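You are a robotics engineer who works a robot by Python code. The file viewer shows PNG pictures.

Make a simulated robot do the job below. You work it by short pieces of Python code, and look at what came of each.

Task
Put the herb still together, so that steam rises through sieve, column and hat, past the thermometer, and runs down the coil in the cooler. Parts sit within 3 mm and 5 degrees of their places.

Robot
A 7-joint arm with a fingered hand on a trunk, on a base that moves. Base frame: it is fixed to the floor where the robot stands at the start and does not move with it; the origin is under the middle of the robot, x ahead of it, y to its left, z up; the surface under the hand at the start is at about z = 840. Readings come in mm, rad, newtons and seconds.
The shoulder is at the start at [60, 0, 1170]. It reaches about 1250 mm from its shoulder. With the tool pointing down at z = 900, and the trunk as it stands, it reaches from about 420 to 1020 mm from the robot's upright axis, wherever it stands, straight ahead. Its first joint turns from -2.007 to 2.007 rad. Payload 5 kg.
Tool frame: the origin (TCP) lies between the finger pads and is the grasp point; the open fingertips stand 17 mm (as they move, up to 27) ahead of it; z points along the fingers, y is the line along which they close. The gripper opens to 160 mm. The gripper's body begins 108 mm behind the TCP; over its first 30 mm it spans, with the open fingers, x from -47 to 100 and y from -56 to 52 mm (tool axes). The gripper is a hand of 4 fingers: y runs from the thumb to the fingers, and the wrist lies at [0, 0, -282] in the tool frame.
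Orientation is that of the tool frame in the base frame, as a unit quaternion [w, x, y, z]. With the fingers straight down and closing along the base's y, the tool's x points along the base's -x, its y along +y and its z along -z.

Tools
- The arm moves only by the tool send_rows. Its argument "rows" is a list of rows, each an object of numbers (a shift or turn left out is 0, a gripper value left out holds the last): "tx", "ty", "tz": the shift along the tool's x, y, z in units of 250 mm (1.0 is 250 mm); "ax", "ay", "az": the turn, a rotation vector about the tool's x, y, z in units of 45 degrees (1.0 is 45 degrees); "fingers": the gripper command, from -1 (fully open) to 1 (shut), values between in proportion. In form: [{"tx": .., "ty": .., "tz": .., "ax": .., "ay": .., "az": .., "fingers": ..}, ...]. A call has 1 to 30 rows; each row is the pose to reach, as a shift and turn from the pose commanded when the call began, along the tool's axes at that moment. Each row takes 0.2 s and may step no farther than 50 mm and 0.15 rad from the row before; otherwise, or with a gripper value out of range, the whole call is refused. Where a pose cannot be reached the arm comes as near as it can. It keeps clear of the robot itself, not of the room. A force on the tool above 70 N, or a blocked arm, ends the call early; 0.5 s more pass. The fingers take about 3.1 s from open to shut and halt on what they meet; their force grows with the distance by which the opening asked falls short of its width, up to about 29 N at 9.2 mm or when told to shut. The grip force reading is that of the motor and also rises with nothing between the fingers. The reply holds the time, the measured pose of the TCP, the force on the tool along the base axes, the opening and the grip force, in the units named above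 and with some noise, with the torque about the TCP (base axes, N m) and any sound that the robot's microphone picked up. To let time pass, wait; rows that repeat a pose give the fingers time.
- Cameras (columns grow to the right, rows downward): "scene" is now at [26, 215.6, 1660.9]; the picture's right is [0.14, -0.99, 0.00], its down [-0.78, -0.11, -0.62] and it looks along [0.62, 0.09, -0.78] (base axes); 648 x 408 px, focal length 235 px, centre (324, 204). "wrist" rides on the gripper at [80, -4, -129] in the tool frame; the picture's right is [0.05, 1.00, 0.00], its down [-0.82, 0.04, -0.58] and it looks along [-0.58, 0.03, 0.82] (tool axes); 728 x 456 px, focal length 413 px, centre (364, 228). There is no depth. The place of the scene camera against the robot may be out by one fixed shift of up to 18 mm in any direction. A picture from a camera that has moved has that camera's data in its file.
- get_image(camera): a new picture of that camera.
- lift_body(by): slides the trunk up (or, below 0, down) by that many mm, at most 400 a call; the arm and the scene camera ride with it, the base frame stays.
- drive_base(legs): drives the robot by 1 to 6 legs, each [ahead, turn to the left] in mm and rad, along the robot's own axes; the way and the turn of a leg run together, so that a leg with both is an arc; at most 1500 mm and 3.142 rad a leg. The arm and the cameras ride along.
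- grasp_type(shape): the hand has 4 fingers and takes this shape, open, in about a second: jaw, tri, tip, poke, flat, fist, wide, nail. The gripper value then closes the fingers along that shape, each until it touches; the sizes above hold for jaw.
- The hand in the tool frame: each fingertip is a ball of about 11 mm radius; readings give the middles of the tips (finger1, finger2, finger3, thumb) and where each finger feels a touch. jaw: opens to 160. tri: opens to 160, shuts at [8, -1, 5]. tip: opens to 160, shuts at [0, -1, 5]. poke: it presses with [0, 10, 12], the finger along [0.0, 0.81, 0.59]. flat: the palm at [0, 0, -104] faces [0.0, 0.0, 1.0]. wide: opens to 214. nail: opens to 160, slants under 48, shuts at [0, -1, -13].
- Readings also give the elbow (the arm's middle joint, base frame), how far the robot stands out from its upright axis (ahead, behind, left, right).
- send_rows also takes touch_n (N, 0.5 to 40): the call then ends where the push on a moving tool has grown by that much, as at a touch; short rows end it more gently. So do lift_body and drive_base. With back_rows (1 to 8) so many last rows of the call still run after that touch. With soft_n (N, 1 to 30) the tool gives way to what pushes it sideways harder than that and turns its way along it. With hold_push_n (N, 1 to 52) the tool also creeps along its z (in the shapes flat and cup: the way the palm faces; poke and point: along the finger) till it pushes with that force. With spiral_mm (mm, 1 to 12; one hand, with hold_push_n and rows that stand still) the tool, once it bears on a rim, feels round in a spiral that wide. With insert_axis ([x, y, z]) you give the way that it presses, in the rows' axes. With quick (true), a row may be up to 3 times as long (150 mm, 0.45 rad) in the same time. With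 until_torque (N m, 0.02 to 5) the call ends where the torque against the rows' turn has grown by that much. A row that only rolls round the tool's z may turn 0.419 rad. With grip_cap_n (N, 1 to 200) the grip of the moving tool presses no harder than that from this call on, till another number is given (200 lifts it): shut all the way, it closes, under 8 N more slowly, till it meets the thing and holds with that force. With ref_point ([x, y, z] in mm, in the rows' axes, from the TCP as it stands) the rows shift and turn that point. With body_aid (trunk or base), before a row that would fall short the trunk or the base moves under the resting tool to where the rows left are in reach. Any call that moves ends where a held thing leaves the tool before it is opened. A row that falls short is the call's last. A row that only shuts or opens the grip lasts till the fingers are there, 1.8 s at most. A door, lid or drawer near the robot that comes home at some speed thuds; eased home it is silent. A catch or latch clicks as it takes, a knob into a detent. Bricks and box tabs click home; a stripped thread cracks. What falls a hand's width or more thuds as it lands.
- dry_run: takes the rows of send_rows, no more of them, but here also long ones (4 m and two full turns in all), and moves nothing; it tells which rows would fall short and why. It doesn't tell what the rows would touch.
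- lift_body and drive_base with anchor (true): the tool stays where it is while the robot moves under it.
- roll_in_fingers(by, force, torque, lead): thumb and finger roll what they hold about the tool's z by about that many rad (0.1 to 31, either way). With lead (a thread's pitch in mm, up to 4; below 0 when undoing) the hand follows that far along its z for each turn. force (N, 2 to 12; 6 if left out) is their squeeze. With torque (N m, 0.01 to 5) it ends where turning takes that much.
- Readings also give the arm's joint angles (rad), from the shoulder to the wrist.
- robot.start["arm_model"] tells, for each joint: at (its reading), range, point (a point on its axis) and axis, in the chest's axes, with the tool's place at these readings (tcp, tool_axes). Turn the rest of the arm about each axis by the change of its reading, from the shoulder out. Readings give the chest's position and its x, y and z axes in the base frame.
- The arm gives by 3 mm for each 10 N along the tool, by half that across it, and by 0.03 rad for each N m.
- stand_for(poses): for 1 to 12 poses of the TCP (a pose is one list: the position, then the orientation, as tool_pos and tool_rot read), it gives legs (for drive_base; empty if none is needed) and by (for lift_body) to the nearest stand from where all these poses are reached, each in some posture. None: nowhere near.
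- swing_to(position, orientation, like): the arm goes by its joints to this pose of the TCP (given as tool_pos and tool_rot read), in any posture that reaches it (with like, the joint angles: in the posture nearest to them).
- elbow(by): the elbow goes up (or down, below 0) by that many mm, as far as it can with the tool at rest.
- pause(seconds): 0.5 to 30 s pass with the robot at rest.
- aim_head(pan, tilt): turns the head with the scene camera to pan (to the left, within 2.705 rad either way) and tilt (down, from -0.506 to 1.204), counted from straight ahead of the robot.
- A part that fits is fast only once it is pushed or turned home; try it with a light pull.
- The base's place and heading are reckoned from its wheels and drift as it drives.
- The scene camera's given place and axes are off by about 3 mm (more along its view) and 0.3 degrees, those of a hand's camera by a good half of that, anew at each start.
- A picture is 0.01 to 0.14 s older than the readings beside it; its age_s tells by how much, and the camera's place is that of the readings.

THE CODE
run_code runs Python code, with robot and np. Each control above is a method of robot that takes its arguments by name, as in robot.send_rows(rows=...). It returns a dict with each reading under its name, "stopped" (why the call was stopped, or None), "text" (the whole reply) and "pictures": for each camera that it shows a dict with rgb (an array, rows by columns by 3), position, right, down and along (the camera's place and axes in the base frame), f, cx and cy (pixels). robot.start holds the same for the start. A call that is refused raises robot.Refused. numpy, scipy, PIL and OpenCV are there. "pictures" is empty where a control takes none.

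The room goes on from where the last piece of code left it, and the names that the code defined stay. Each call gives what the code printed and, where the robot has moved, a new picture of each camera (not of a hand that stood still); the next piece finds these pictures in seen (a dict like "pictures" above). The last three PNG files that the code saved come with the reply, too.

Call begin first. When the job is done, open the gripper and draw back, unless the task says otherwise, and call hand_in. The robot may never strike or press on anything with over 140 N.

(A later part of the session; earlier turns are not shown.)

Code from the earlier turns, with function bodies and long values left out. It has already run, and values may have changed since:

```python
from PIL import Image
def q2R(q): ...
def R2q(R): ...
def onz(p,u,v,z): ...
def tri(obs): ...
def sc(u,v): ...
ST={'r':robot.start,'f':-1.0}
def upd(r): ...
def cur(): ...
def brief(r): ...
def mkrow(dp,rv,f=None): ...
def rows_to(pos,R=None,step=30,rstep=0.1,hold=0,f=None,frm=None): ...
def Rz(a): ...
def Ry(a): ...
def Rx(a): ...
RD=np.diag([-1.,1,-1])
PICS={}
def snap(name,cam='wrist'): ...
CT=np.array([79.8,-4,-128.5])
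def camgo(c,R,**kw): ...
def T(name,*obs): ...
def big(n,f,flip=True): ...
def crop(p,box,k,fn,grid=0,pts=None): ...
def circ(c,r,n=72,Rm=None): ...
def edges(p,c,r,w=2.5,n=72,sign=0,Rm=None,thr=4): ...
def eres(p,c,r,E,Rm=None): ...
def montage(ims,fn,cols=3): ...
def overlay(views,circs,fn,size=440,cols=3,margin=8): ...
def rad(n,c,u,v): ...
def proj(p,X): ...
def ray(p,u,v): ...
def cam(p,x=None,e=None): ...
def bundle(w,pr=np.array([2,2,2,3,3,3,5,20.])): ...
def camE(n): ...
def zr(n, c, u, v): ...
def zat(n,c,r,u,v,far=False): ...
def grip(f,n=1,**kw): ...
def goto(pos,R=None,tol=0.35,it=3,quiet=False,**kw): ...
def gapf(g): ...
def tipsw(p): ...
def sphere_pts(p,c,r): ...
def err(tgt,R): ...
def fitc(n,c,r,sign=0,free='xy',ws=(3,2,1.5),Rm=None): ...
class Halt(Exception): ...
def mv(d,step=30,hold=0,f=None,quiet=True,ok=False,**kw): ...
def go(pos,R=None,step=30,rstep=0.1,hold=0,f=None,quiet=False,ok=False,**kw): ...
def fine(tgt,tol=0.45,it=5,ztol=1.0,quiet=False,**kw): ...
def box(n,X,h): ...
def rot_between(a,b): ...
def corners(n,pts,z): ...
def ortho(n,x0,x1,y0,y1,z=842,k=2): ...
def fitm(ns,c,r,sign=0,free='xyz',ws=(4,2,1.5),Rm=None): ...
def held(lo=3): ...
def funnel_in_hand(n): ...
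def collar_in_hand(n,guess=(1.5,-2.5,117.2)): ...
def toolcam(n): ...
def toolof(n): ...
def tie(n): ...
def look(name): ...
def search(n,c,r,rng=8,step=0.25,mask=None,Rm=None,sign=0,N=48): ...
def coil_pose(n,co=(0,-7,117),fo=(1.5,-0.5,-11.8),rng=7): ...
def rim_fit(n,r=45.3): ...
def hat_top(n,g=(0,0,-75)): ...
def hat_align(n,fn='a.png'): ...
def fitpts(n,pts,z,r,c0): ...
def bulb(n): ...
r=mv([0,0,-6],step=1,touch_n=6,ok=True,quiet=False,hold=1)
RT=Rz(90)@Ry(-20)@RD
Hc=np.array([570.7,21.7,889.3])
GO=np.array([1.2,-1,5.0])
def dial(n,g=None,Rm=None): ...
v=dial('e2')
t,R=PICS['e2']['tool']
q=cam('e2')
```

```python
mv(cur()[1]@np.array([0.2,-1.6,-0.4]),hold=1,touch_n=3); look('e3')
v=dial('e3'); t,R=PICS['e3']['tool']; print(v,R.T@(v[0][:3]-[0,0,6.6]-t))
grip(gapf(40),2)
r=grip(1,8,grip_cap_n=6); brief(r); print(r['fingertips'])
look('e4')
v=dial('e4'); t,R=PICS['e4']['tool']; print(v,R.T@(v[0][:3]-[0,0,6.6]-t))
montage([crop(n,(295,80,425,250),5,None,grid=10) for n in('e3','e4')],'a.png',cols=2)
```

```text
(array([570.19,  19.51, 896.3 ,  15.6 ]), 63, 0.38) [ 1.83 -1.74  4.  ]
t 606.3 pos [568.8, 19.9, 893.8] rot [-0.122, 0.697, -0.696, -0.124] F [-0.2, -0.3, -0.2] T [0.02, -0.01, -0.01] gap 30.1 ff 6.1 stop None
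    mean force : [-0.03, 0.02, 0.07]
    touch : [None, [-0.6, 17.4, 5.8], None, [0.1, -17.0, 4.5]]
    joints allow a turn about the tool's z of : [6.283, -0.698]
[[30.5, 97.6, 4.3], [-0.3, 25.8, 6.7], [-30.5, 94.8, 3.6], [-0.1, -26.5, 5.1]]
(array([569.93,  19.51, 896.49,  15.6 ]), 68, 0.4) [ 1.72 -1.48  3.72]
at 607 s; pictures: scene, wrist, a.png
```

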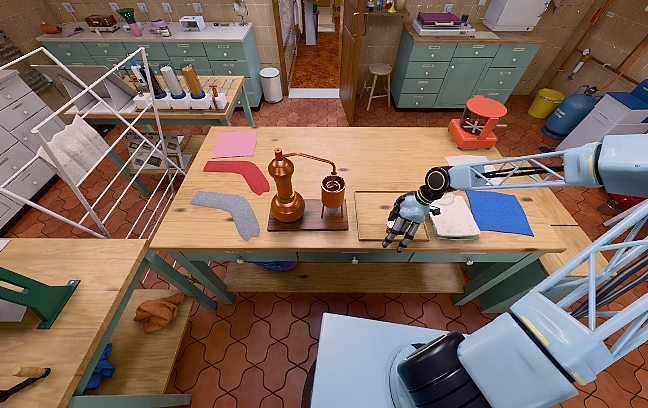

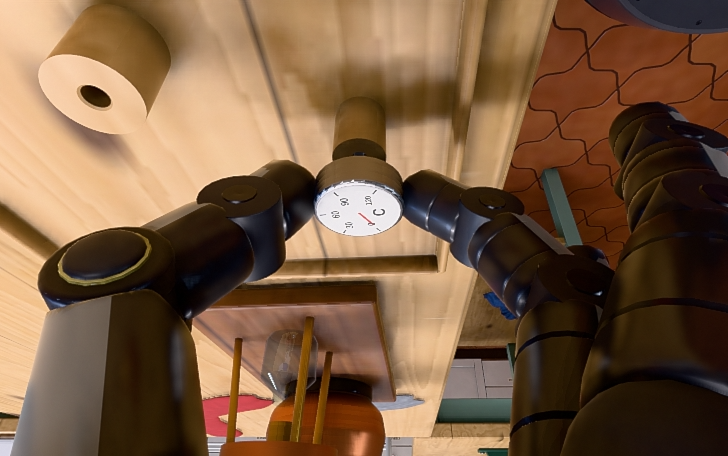

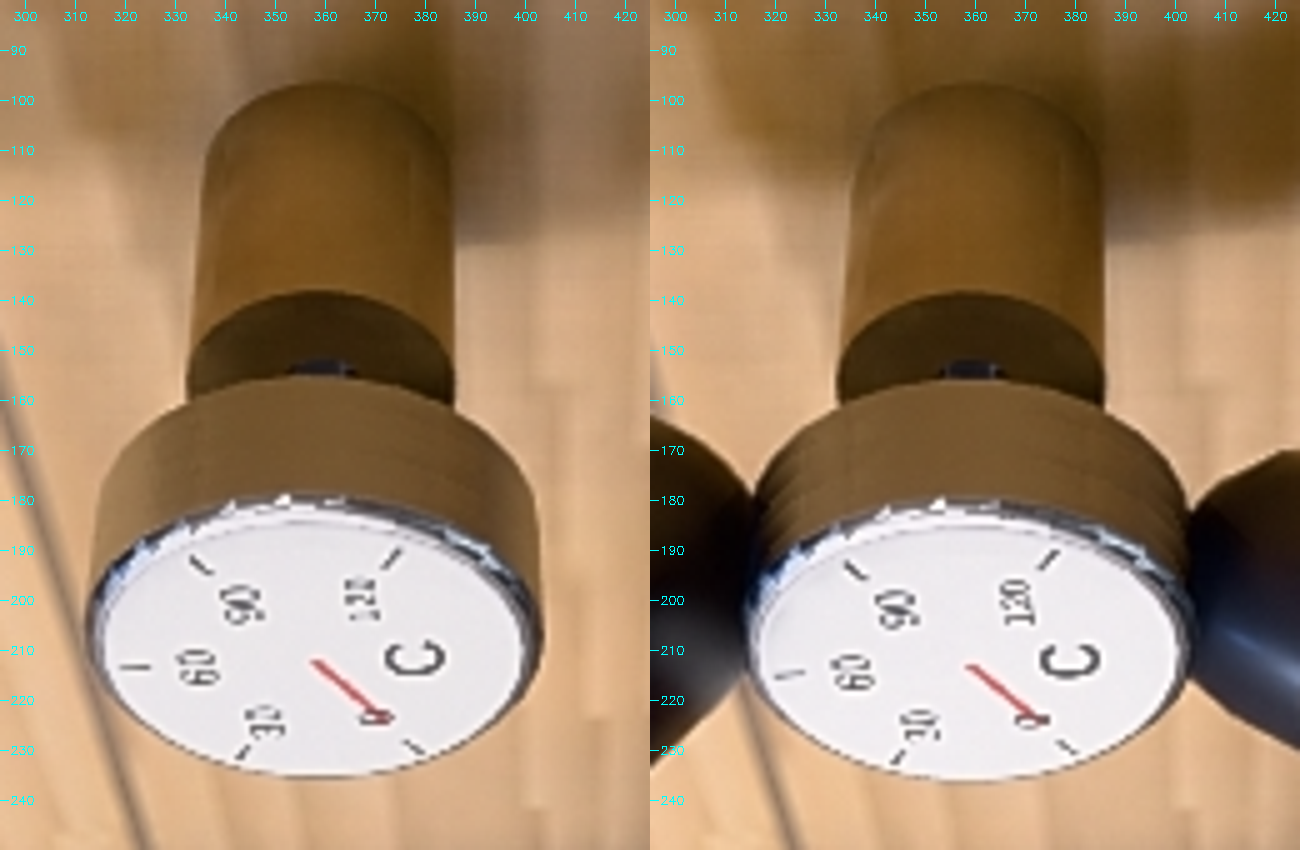

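```python
mv([0,0,36],step=3,touch_n=4); held(20); look('e5'); brief(ST['r'])
mv([0,0,50],step=8); held(20); look('e6'); brief(ST['r'])
montage([crop(n,(305,90,415,245),5,None,grid=10) for n in('e4','e5','e6')],'a.png',cols=3)
print(robot.dry_run(rows=rows_to([589.5,435,1270],step=100))['text'])
```

```text
t 610.1 pos [570.0, 20.2, 930.9] rot [-0.122, 0.698, -0.695, -0.124] F [0.2, 0.7, -0.2] T [0.01, -0.01, 0.0] gap 30.1 ff 6.2 stop None
    mean force : [0.22, -0.25, -0.51]
    touch : [None, [-0.7, 17.2, 5.9], None, [-0.3, -17.3, 4.1]]
t 612.5 pos [569.2, 20.9, 981.5] rot [-0.122, 0.697, -0.696, -0.124] F [0.2, -0.5, 0.2] T [-0.03, -0.03, 0.03] gap 30.1 ff 5.7 stop None
    mean force : [-0.11, -0.07, 0.01]
    touch : [None, [0.3, 17.5, 6.6], None, [0.8, -17.0, 4.1]]
every row is in reach
fingertips at the last pose, as now bent (base frame): [[495.0, 410.0, 1253.0], [566.0, 438.0, 1261.0], [496.0, 466.0, 1274.0], [618.0, 438.0, 1263.0]]
at 612 s; pictures: scene, wrist, a.png
```

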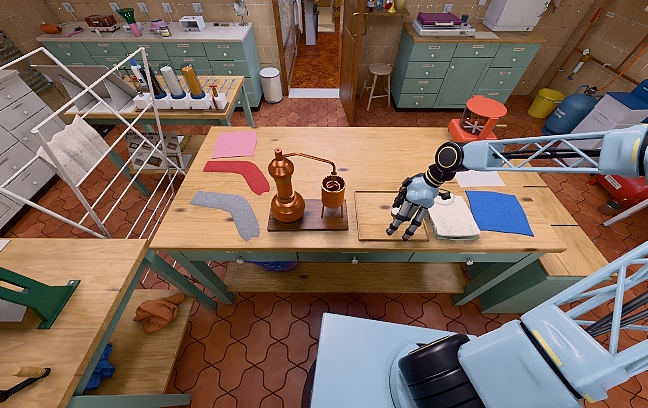

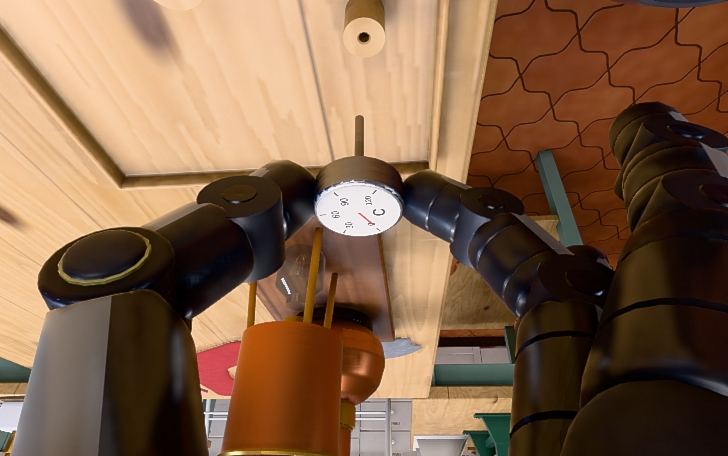

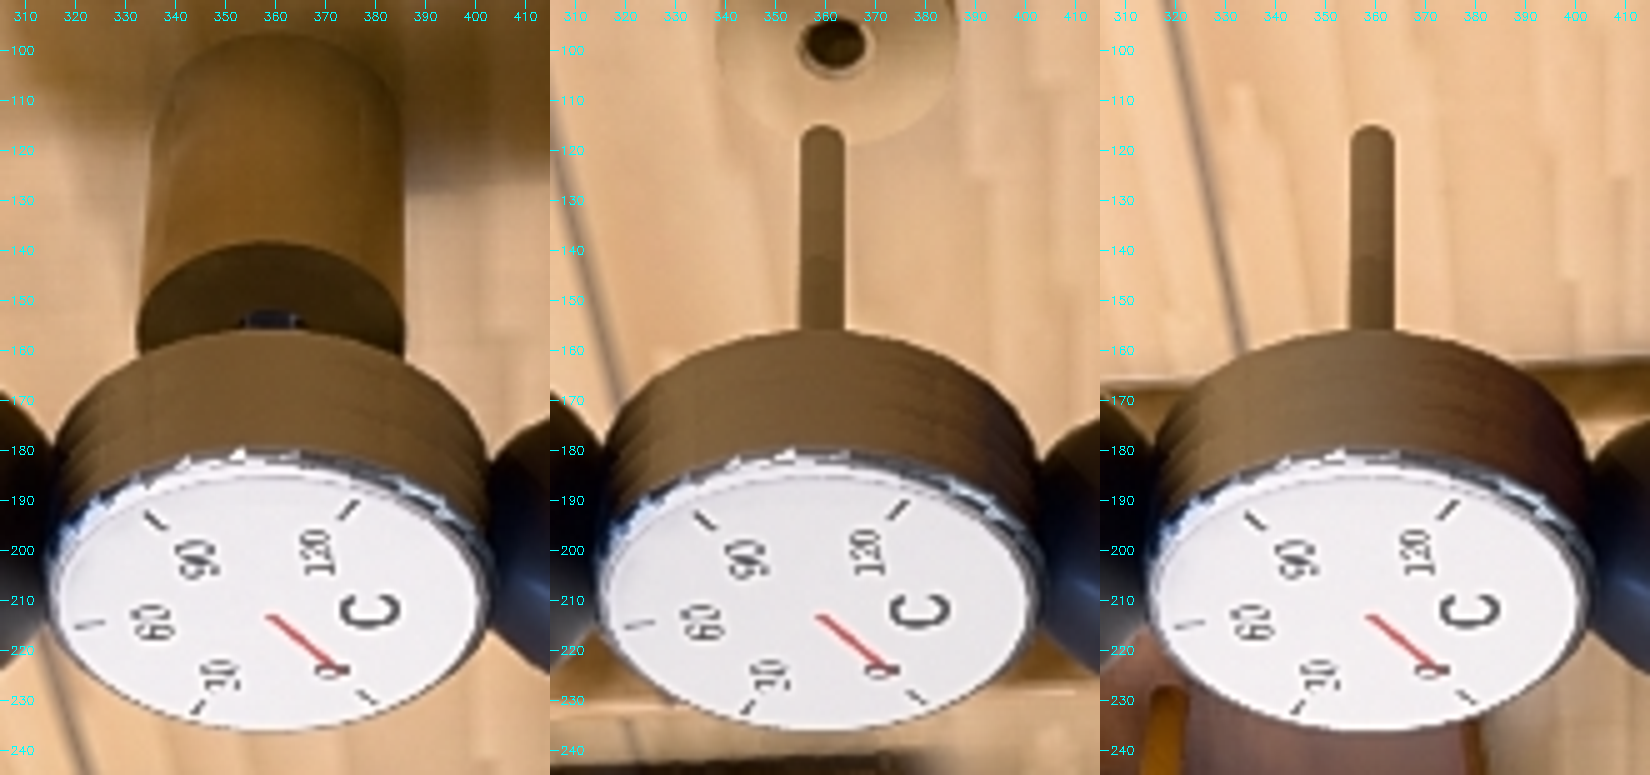

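```python
def tip_of(n,u=359.5,v=118.3):
    d=dial(n)[0][:3]; o,r=ray(cam(n),u,v); s=((d[:2]-o[:2])@r[:2])/(r[:2]@r[:2]); return o+s*r,d
for n in('e4','e5','e6'):
    X,d=tip_of(n); t,R=PICS[n]['tool']; print(n,X,d,d-X,R.T@(X-t))
TIP=R.T@(X-t)
for w in([600,40,1130],[700,150,1240],[700,380,1280],[589,434,1280]):
    mv(np.array(w)-cur()[0],step=12); held(20)
look('e7'); brief(ST['r'])
HT=np.array([589.3,435.6,1193.5])
def th_align(n,fn='a.png'):
    t,R=PICS[n]['tool']; q=cam(n)
    c=search(n,HT,12.1,rng=4); a=fitc(n,c,12.1,sign=0,free='xy',ws=(1.5,1.5)); b=fitc(n,a[0][:3],12.1,sign=0,free='xyz',ws=(1.5,1.5))
    X=t+R@TIP; print('tip',X,'dial',dial(n)[0][:3],'hat',a,b)
    crop(n,(305,20,415,245),5,fn,grid=10,pts=np.concatenate([proj(q,circ(b[0][:3],12.1,36)),proj(q,circ(X,2,10))]))
    return X,a[0][:3],b[0][:3]
o=th_align('e7')
```

```text
e4 [570.29  19.52 846.42] [569.93  19.51 896.49] [-0.36 -0.01 50.08] [16.57 -1.96 44.58]
e5 [571.08  19.65 883.24] [570.72  19.64 933.21] [-0.36 -0.01 49.97] [16.7  -1.97 44.24]
e6 [571.04  21.45 932.05] [570.69  21.44 982.96] [-0.35 -0.01 50.91] [15.89 -1.94 46.39]
t 626.5 pos [586.9, 433.4, 1278.8] rot [0.119, -0.696, 0.697, 0.126] F [0.3, 0.4, -0.3] T [-0.04, -0.01, 0.03] gap 30.1 ff 6.4 stop None
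    mean force : [-0.16, 0.07, -0.23]
    touch : [None, [0.5, 16.7, 5.9], None, [0.3, -16.9, 4.1]]
tip [ 588.55  433.86 1230.07] dial [ 588.12  437.62 1278.71] hat (array([ 589.66,  435.7 , 1193.5 ,   12.1 ]), 61, 0.27) (array([ 589.77,  437.58, 1190.81,   12.1 ]), 61, 0.1)
at 627 s; pictures: scene, wrist, a.png
```

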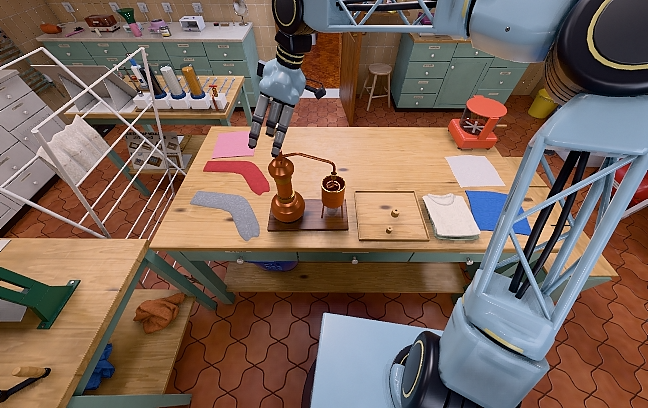

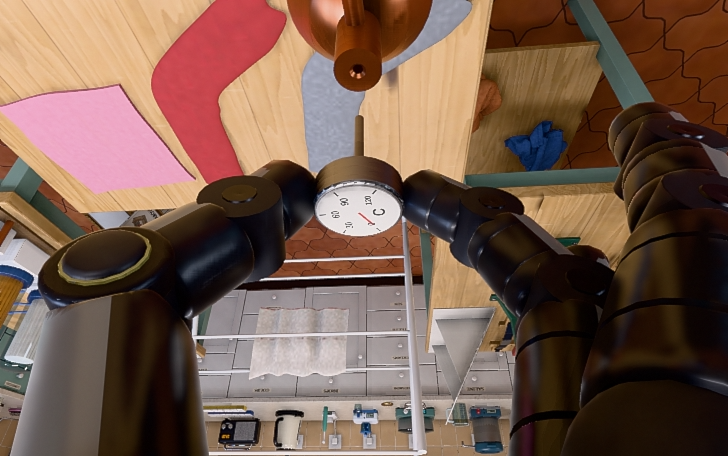

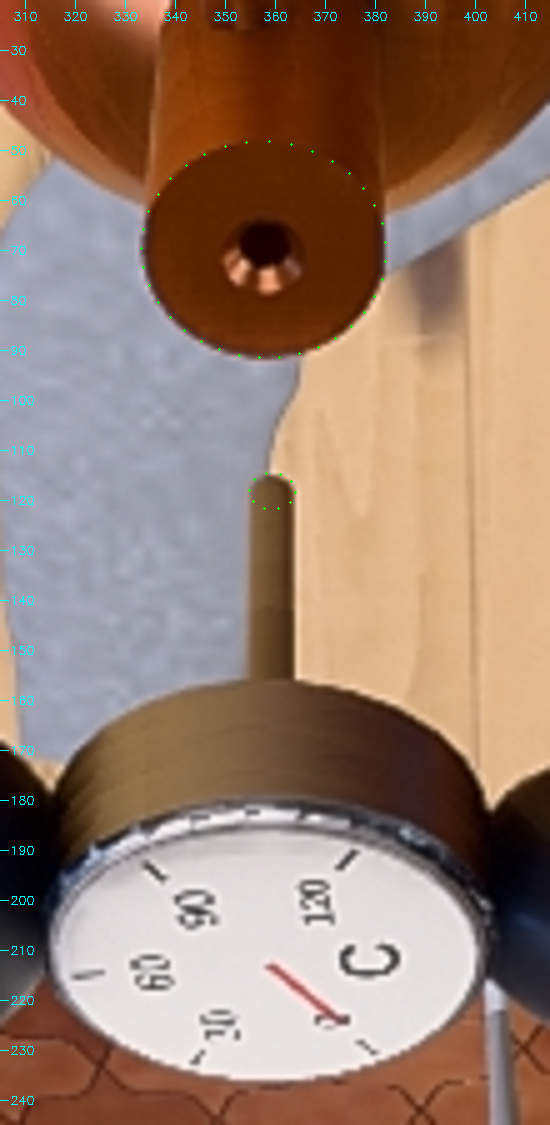

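```python
TIP=np.array([16.2,-1.95,45.1])
t,R=PICS['e7']['tool']; X=t+R@TIP; d=np.array([589.7,436.2,1200.5])-X; print(d)
mv(d,step=4,touch_n=2.5); look('e8'); brief(ST['r'])
o=th_align('e8')
```

```text
[  1.14   3.06 -30.68]
t 629.1 pos [590.9, 436.4, 1249.6] rot [0.119, -0.696, 0.697, 0.126] F [-0.9, 0.0, 0.1] T [-0.02, 0.02, 0.01] gap 30.1 ff 5.5 stop None
    mean force : [-0.24, 0.24, -0.41]
    touch : [None, [-0.1, 16.6, 6.1], None, [-0.7, -16.9, 3.7]]
tip [ 591.01  436.03 1201.08] dial [ 590.63  440.39 1248.69] hat (array([ 589.69,  436.  , 1193.5 ,   12.1 ]), 58, 0.3) (array([ 589.74,  437.84, 1191.25,   12.1 ]), 58, 0.11)
at 629 s; pictures: scene, wrist, a.png
```

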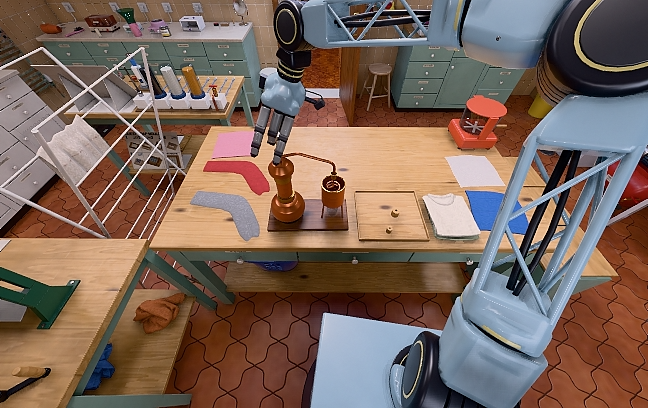

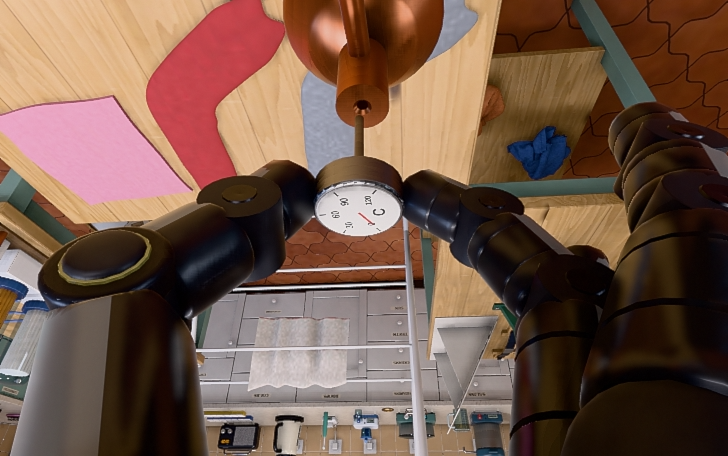

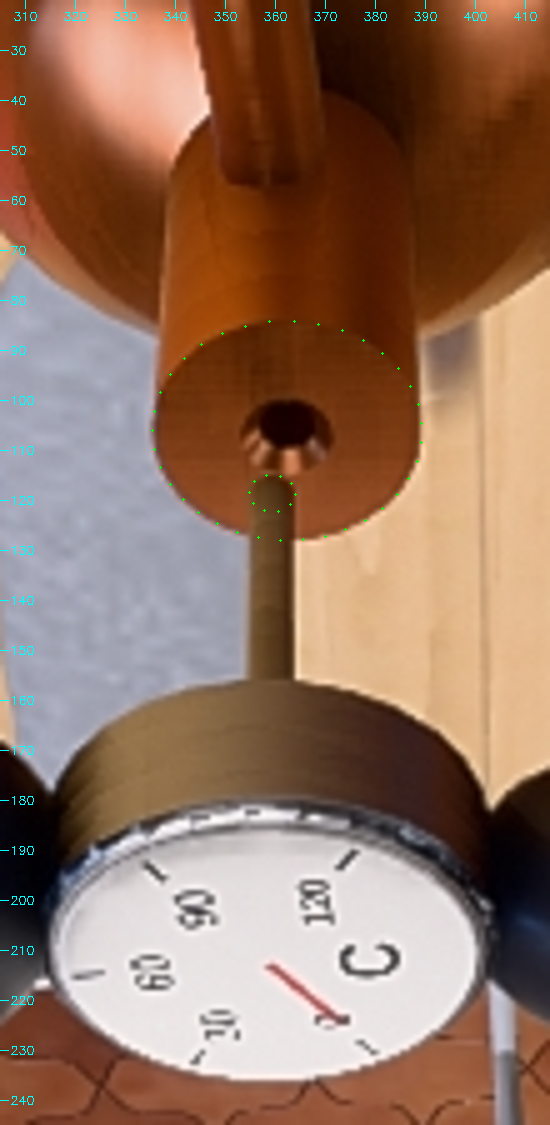

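```python
mv([-1.2,0.4,-3],step=1,touch_n=2); look('e9'); o=th_align('e9','a.png')
X,a,b=o
r=mv([np.clip(a[0]-X[0],-1,1)*0.7,0,-9],step=0.7,touch_n=2,ok=True,quiet=False); look('e10'); brief(ST['r']); o=th_align('e10','b.png')
```

```text
tip [ 590.46  437.27 1198.49] dial [ 590.12  441.69 1246.07] hat (array([ 590.27,  437.02, 1193.5 ,   12.1 ]), 61, 0.2) (array([ 590.26,  437.97, 1192.35,   12.1 ]), 62, 0.09)
t 633.9 pos [587.9, 436.4, 1236.7] rot [0.119, -0.696, 0.697, 0.126] F [0.6, -0.5, -0.3] T [-0.02, -0.03, -0.04] gap 30.4 ff 6.2 stop None
    touch : [None, [0.1, 17.1, 5.6], None, [-0.3, -16.6, 3.7]]
    joints allow a turn about the tool's z of : [5.76, -1.396]
t 634.5 pos [587.9, 436.6, 1236.6] rot [0.118, -0.696, 0.697, 0.125] F [0.3, 0.8, -0.5] T [-0.01, -0.03, 0.03] gap 30.4 ff 5.7 stop None
    mean force : [-0.37, -0.31, -0.33]
    touch : [None, [0.8, 17.6, 6.7], None, [0.0, -16.7, 4.6]]
tip [ 589.2   435.9  1188.65] dial [ 589.05  436.43 1238.54] hat (array([ 589.05,  435.51, 1193.5 ,   12.1 ]), 67, 0.38) (array([ 589.03,  437.41, 1191.22,   12.1 ]), 68, 0.12)
at 634 s; pictures: scene, wrist, a.png, b.png
```

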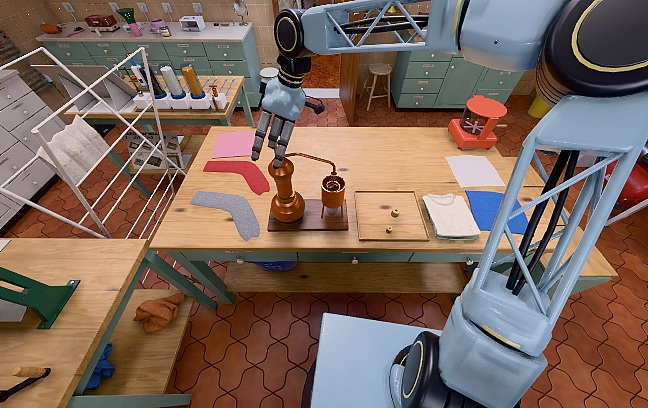

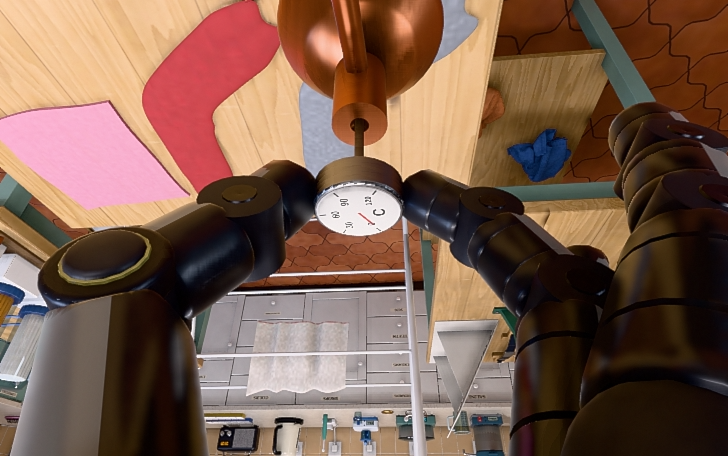

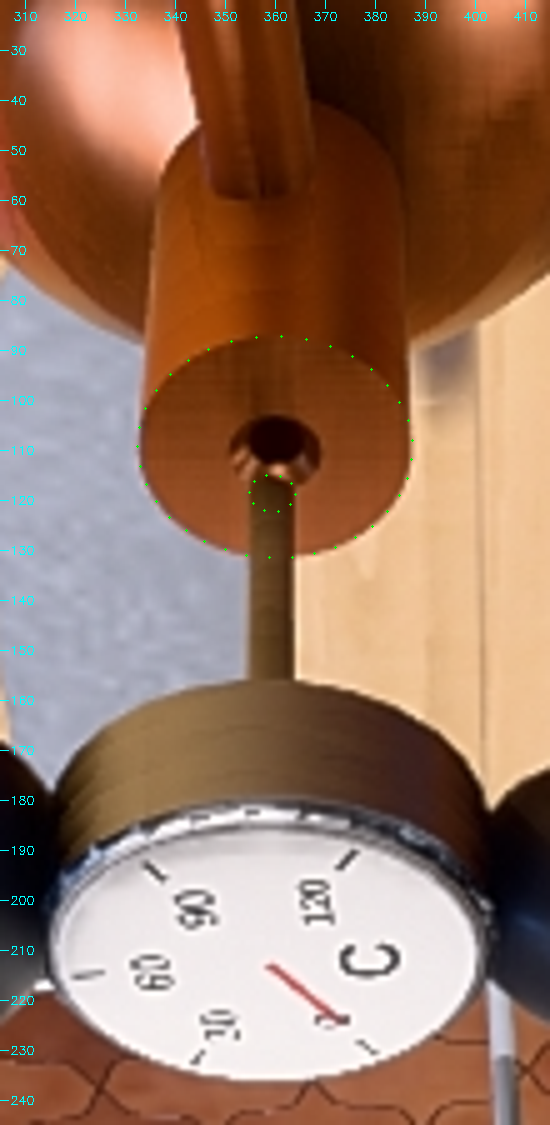

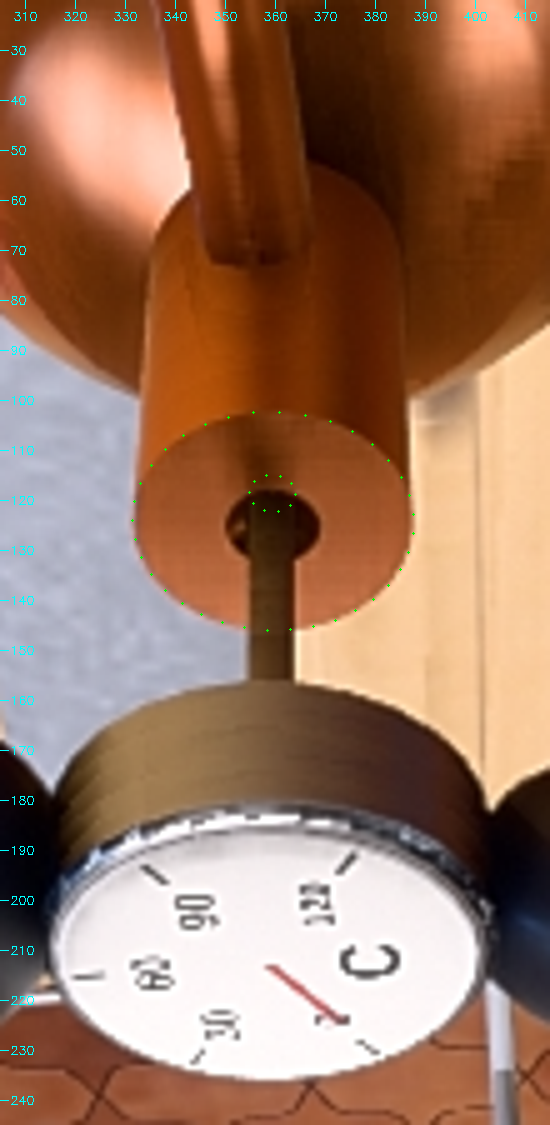

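```python
r=mv([0,0,-16],step=1.2,touch_n=2.5,ok=True,quiet=False); look('e11')
if not r['stopped']:
    r=mv([0,0,-22],step=1.0,touch_n=2.5,ok=True,quiet=False)
look('e12'); brief(ST['r'])
t,R=PICS['e12']['tool']; print('tip',t+R@TIP)
montage([crop(n,(305,60,415,245),5,None,grid=10) for n in('e11','e12')],'a.png',cols=2)
```

```text
t 637.5 pos [588.2, 437.2, 1221.8] rot [0.118, -0.696, 0.697, 0.125] F [1.0, -0.1, 0.5] T [-0.04, -0.01, 0.05] gap 30.4 ff 6.6 stop None
    touch : [None, [-0.1, 16.9, 5.6], None, [-0.6, -17.3, 4.2]]
    joints allow a turn about the tool's z of : [5.76, -1.396]
t 641.2 pos [588.4, 437.8, 1210.4] rot [0.119, -0.696, 0.697, 0.126] F [0.7, -0.5, 1.8] T [0.05, 0.03, 0.02] gap 30.6 ff 6.0 stop stopped in row 13: the force on the tool changed by as much as was asked; the commanded pose now lies on the row's line, as far along as the tool got
    touch : [None, [-0.5, 17.1, 6.7], None, [-0.3, -17.2, 4.3]]
    joints allow a turn about the tool's z of : [5.76, -1.396]
    stopped in row 13 : the force on the tool changed by as much as was asked; the commanded pose now lies on the row's line, as far along as the tool got
t 641.7 pos [587.8, 437.6, 1210.8] rot [0.119, -0.696, 0.697, 0.126] F [-0.5, -0.3, 0.2] T [0.0, 0.0, -0.02] gap 30.8 ff 5.9 stop None
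    mean force : [-0.08, -0.43, 1.26]
    touch : [None, [-0.9, 16.8, 6.4], None, [-0.8, -17.1, 3.4]]
tip [ 588.97  436.97 1163.33]
at 642 s; pictures: scene, wrist, a.png
```

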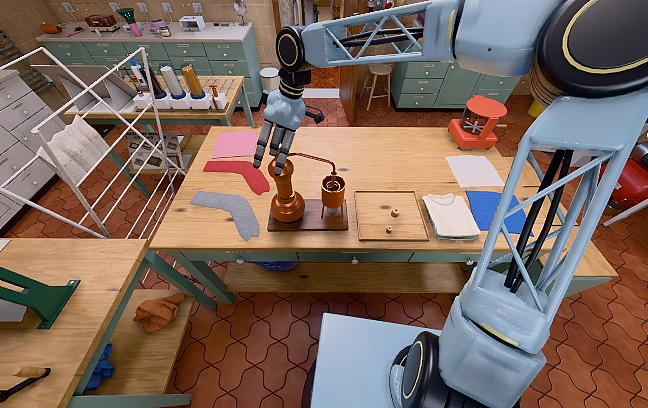

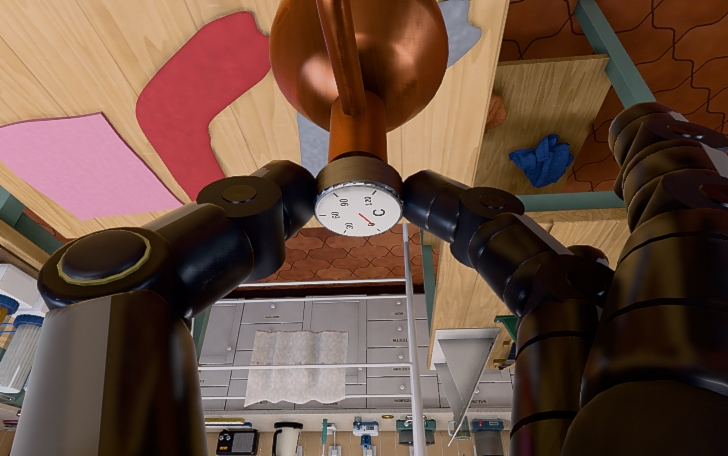

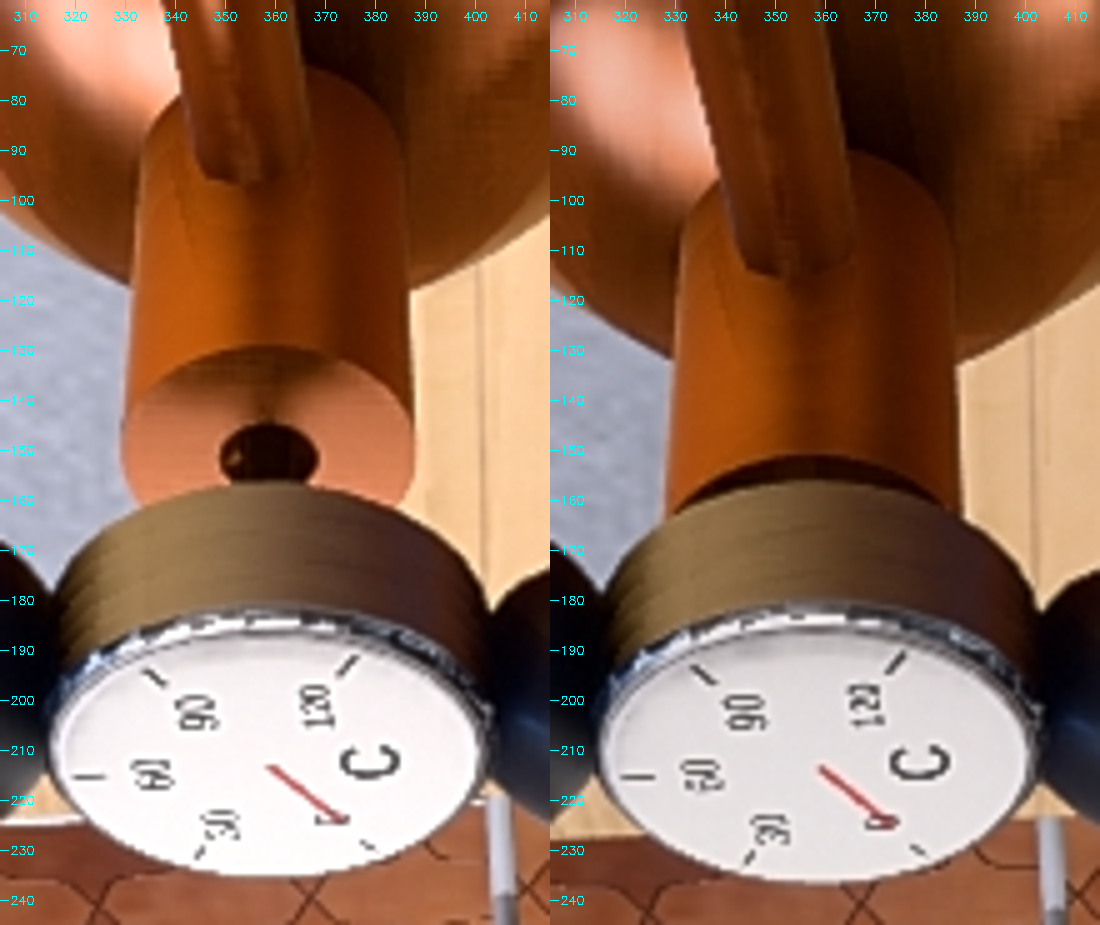

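```python
r=mv([0,0,-4],step=0.6,touch_n=3.5,ok=True,quiet=False,hold=1)
look('e13'); brief(ST['r'])
montage([crop(n,(305,60,415,245),5,None,grid=10) for n in('e12','e13')],'a.png',cols=2)
```

```text
t 643.6 pos [588.3, 437.3, 1210.4] rot [0.119, -0.696, 0.697, 0.126] F [0.5, -0.3, 0.6] T [0.02, -0.02, 0.0] gap 31.0 ff 5.6 stop stopped in row 7: the force on the tool changed by as much as was asked; the commanded pose now lies on the row's line, as far along as the tool got
    touch : [None, [0.0, 17.5, 5.3], None, [-0.2, -17.5, 3.7]]
    joints allow a turn about the tool's z of : [5.76, -1.396]
    stopped in row 7 : the force on the tool changed by as much as was asked; the commanded pose now lies on the row's line, as far along as the tool got
t 644.1 pos [588.3, 437.3, 1210.4] rot [0.119, -0.696, 0.697, 0.126] F [1.4, -0.2, 1.6] T [-0.01, 0.03, 0.0] gap 31.0 ff 6.1 stop None
    mean force : [0.46, -0.03, 0.58]
    touch : [None, [-0.5, 17.4, 4.8], None, [0.2, -17.0, 4.2]]
at 644 s; pictures: scene, wrist, a.png
```

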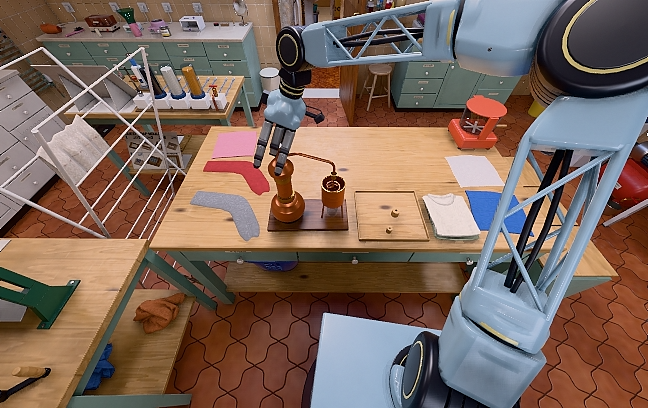

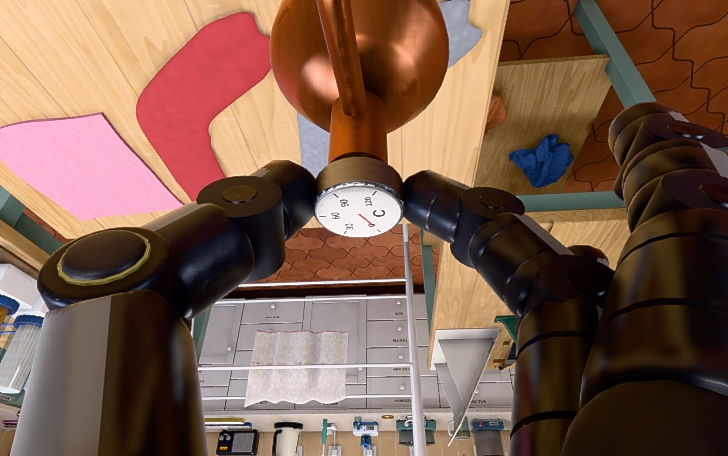

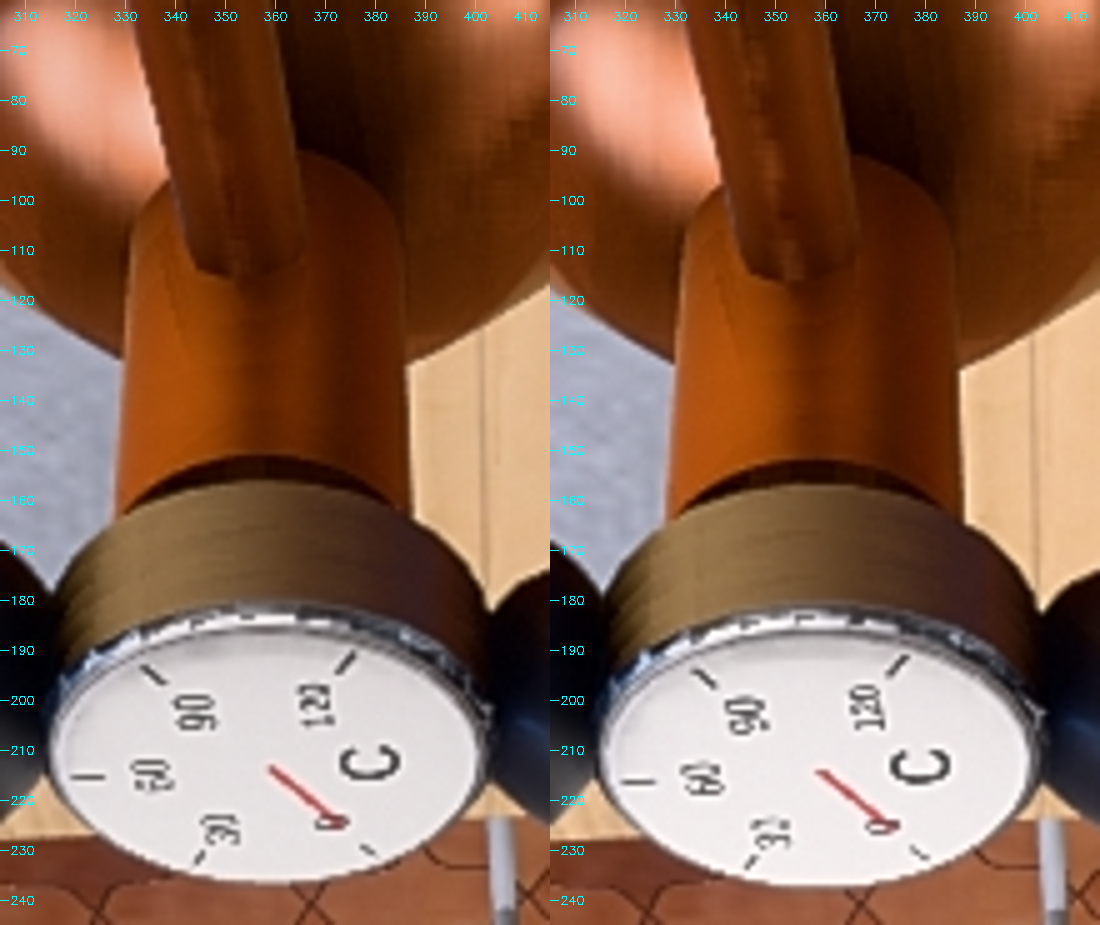

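```python
grip(gapf(40),3); grip(gapf(64),3); look('e14'); brief(ST['r'])
mv([0,0,50],step=7,touch_n=3); mv([0,0,30],step=15); look('e15')
montage([crop(n,(295,20,425,245),4,None,grid=10) for n in('e13','e14','e15')],'a.png',cols=3)
go([560,150,1300],quiet=True)
upd(robot.grasp_type(shape='jaw'))
Rf=Rz(50)@Ry(-45)@RD
c=np.array([370,170,1215.])
print(c-Rf@CT); print(robot.dry_run(rows=rows_to(c-Rf@CT,Rf))['text'])
```

```text
t 647.9 pos [587.0, 437.4, 1210.8] rot [0.119, -0.696, 0.697, 0.126] F [0.1, 0.3, -0.2] T [0.01, 0.01, -0.02] gap 63.5 ff 0.2 stop None
    mean force : [0.01, -0.14, -0.15]
[ 461.61  285.4  1180.56]
every row is in reach
fingertips at the last pose, as now bent (base frame): [[380.0, 331.0, 1155.0], [397.0, 346.0, 1176.0], [408.0, 364.0, 1198.0], [532.0, 231.0, 1177.0]]
at 655 s; pictures: scene, wrist, a.png
```

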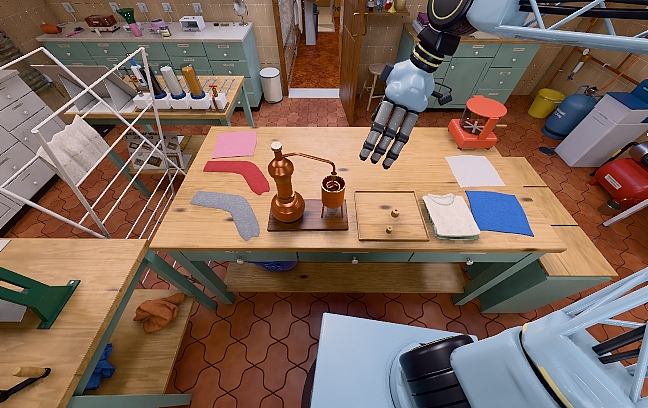

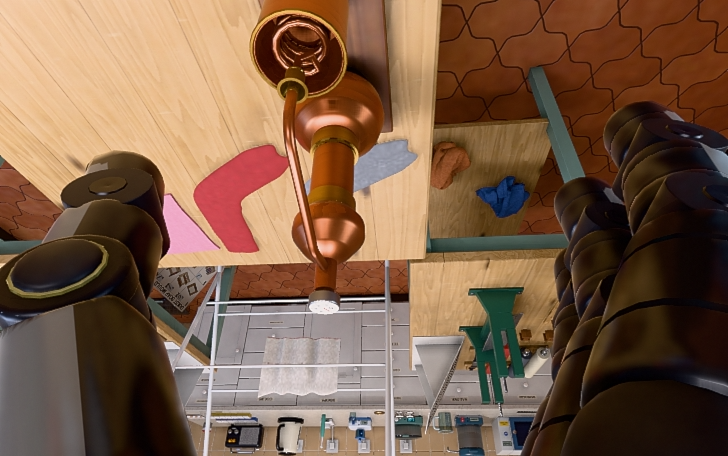

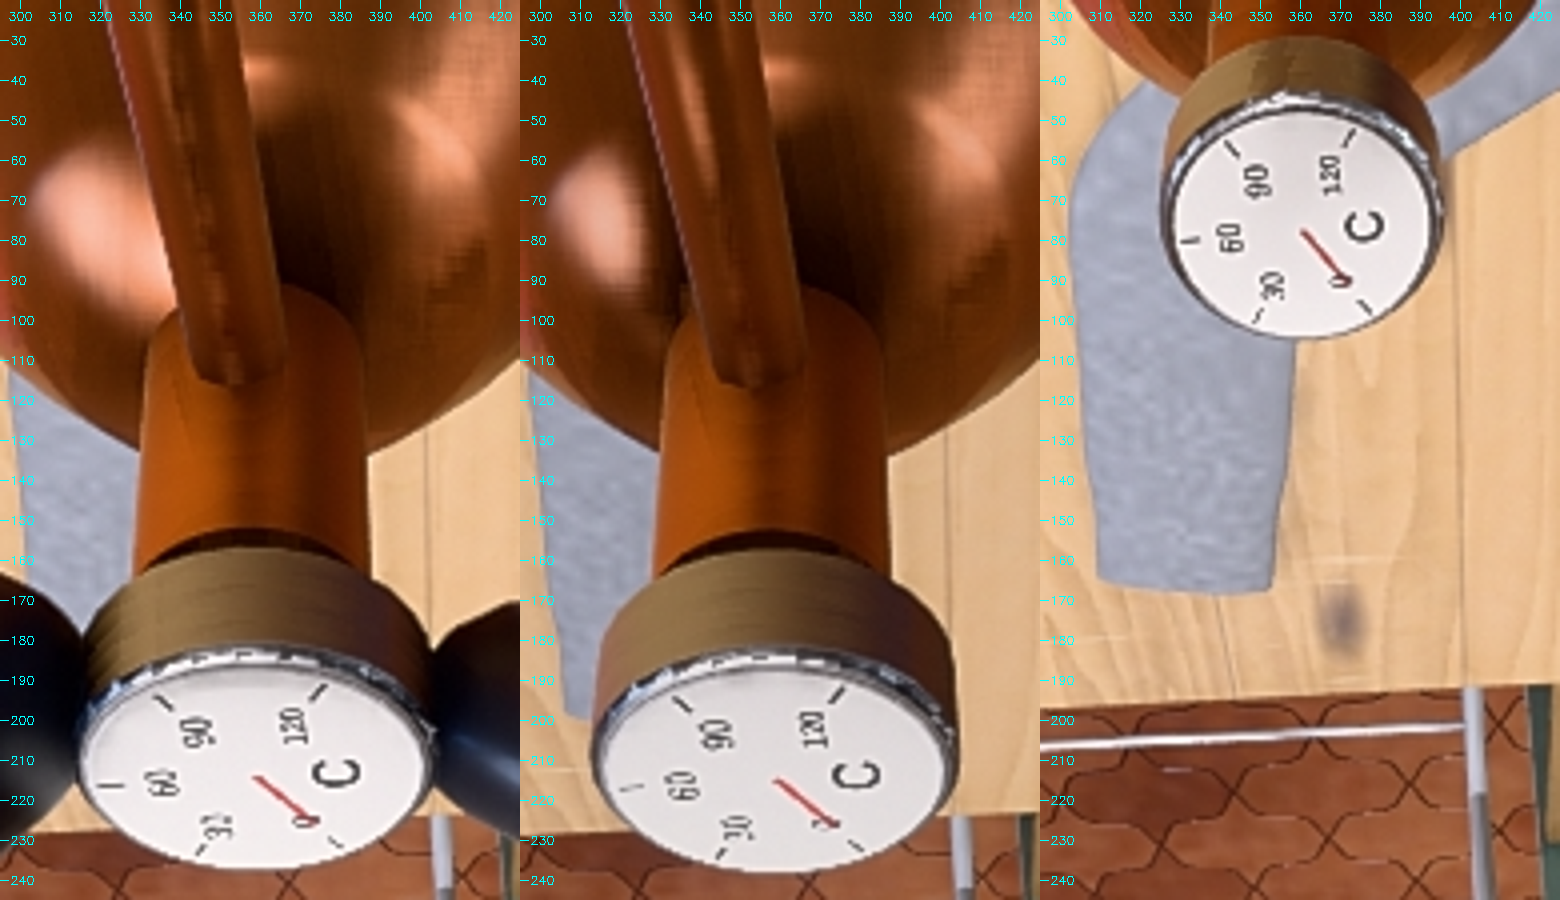

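```python
go([480,200,1260],Rf,step=20,quiet=True)
camgo(c,Rf,step=15,touch_n=5); look('f1')
mv([0,0,-110],step=15,touch_n=5); look('f2')
def up(n,box,k):
    return crop(n,box,k,None)[::-1,::-1].copy()
Image.fromarray(up('f1',(200,0,560,380),3)).save('a.png'); Image.fromarray(up('f2',(200,30,560,456),3)).save('b.png')
```

```text
t 662.6 pos [459.8, 283.3, 1178.3] rot [0.347, -0.392, 0.837, 0.16] F [0.1, 0.9, -0.3] T [0.02, 0.02, 0.04] gap 159.7 ff 0.0 stop None
    mean force : [0.27, 0.09, -0.07]
    joints allow a turn about the tool's z of : [5.934, -2.443]
at 665 s; pictures: scene, wrist, a.png, b.png
```

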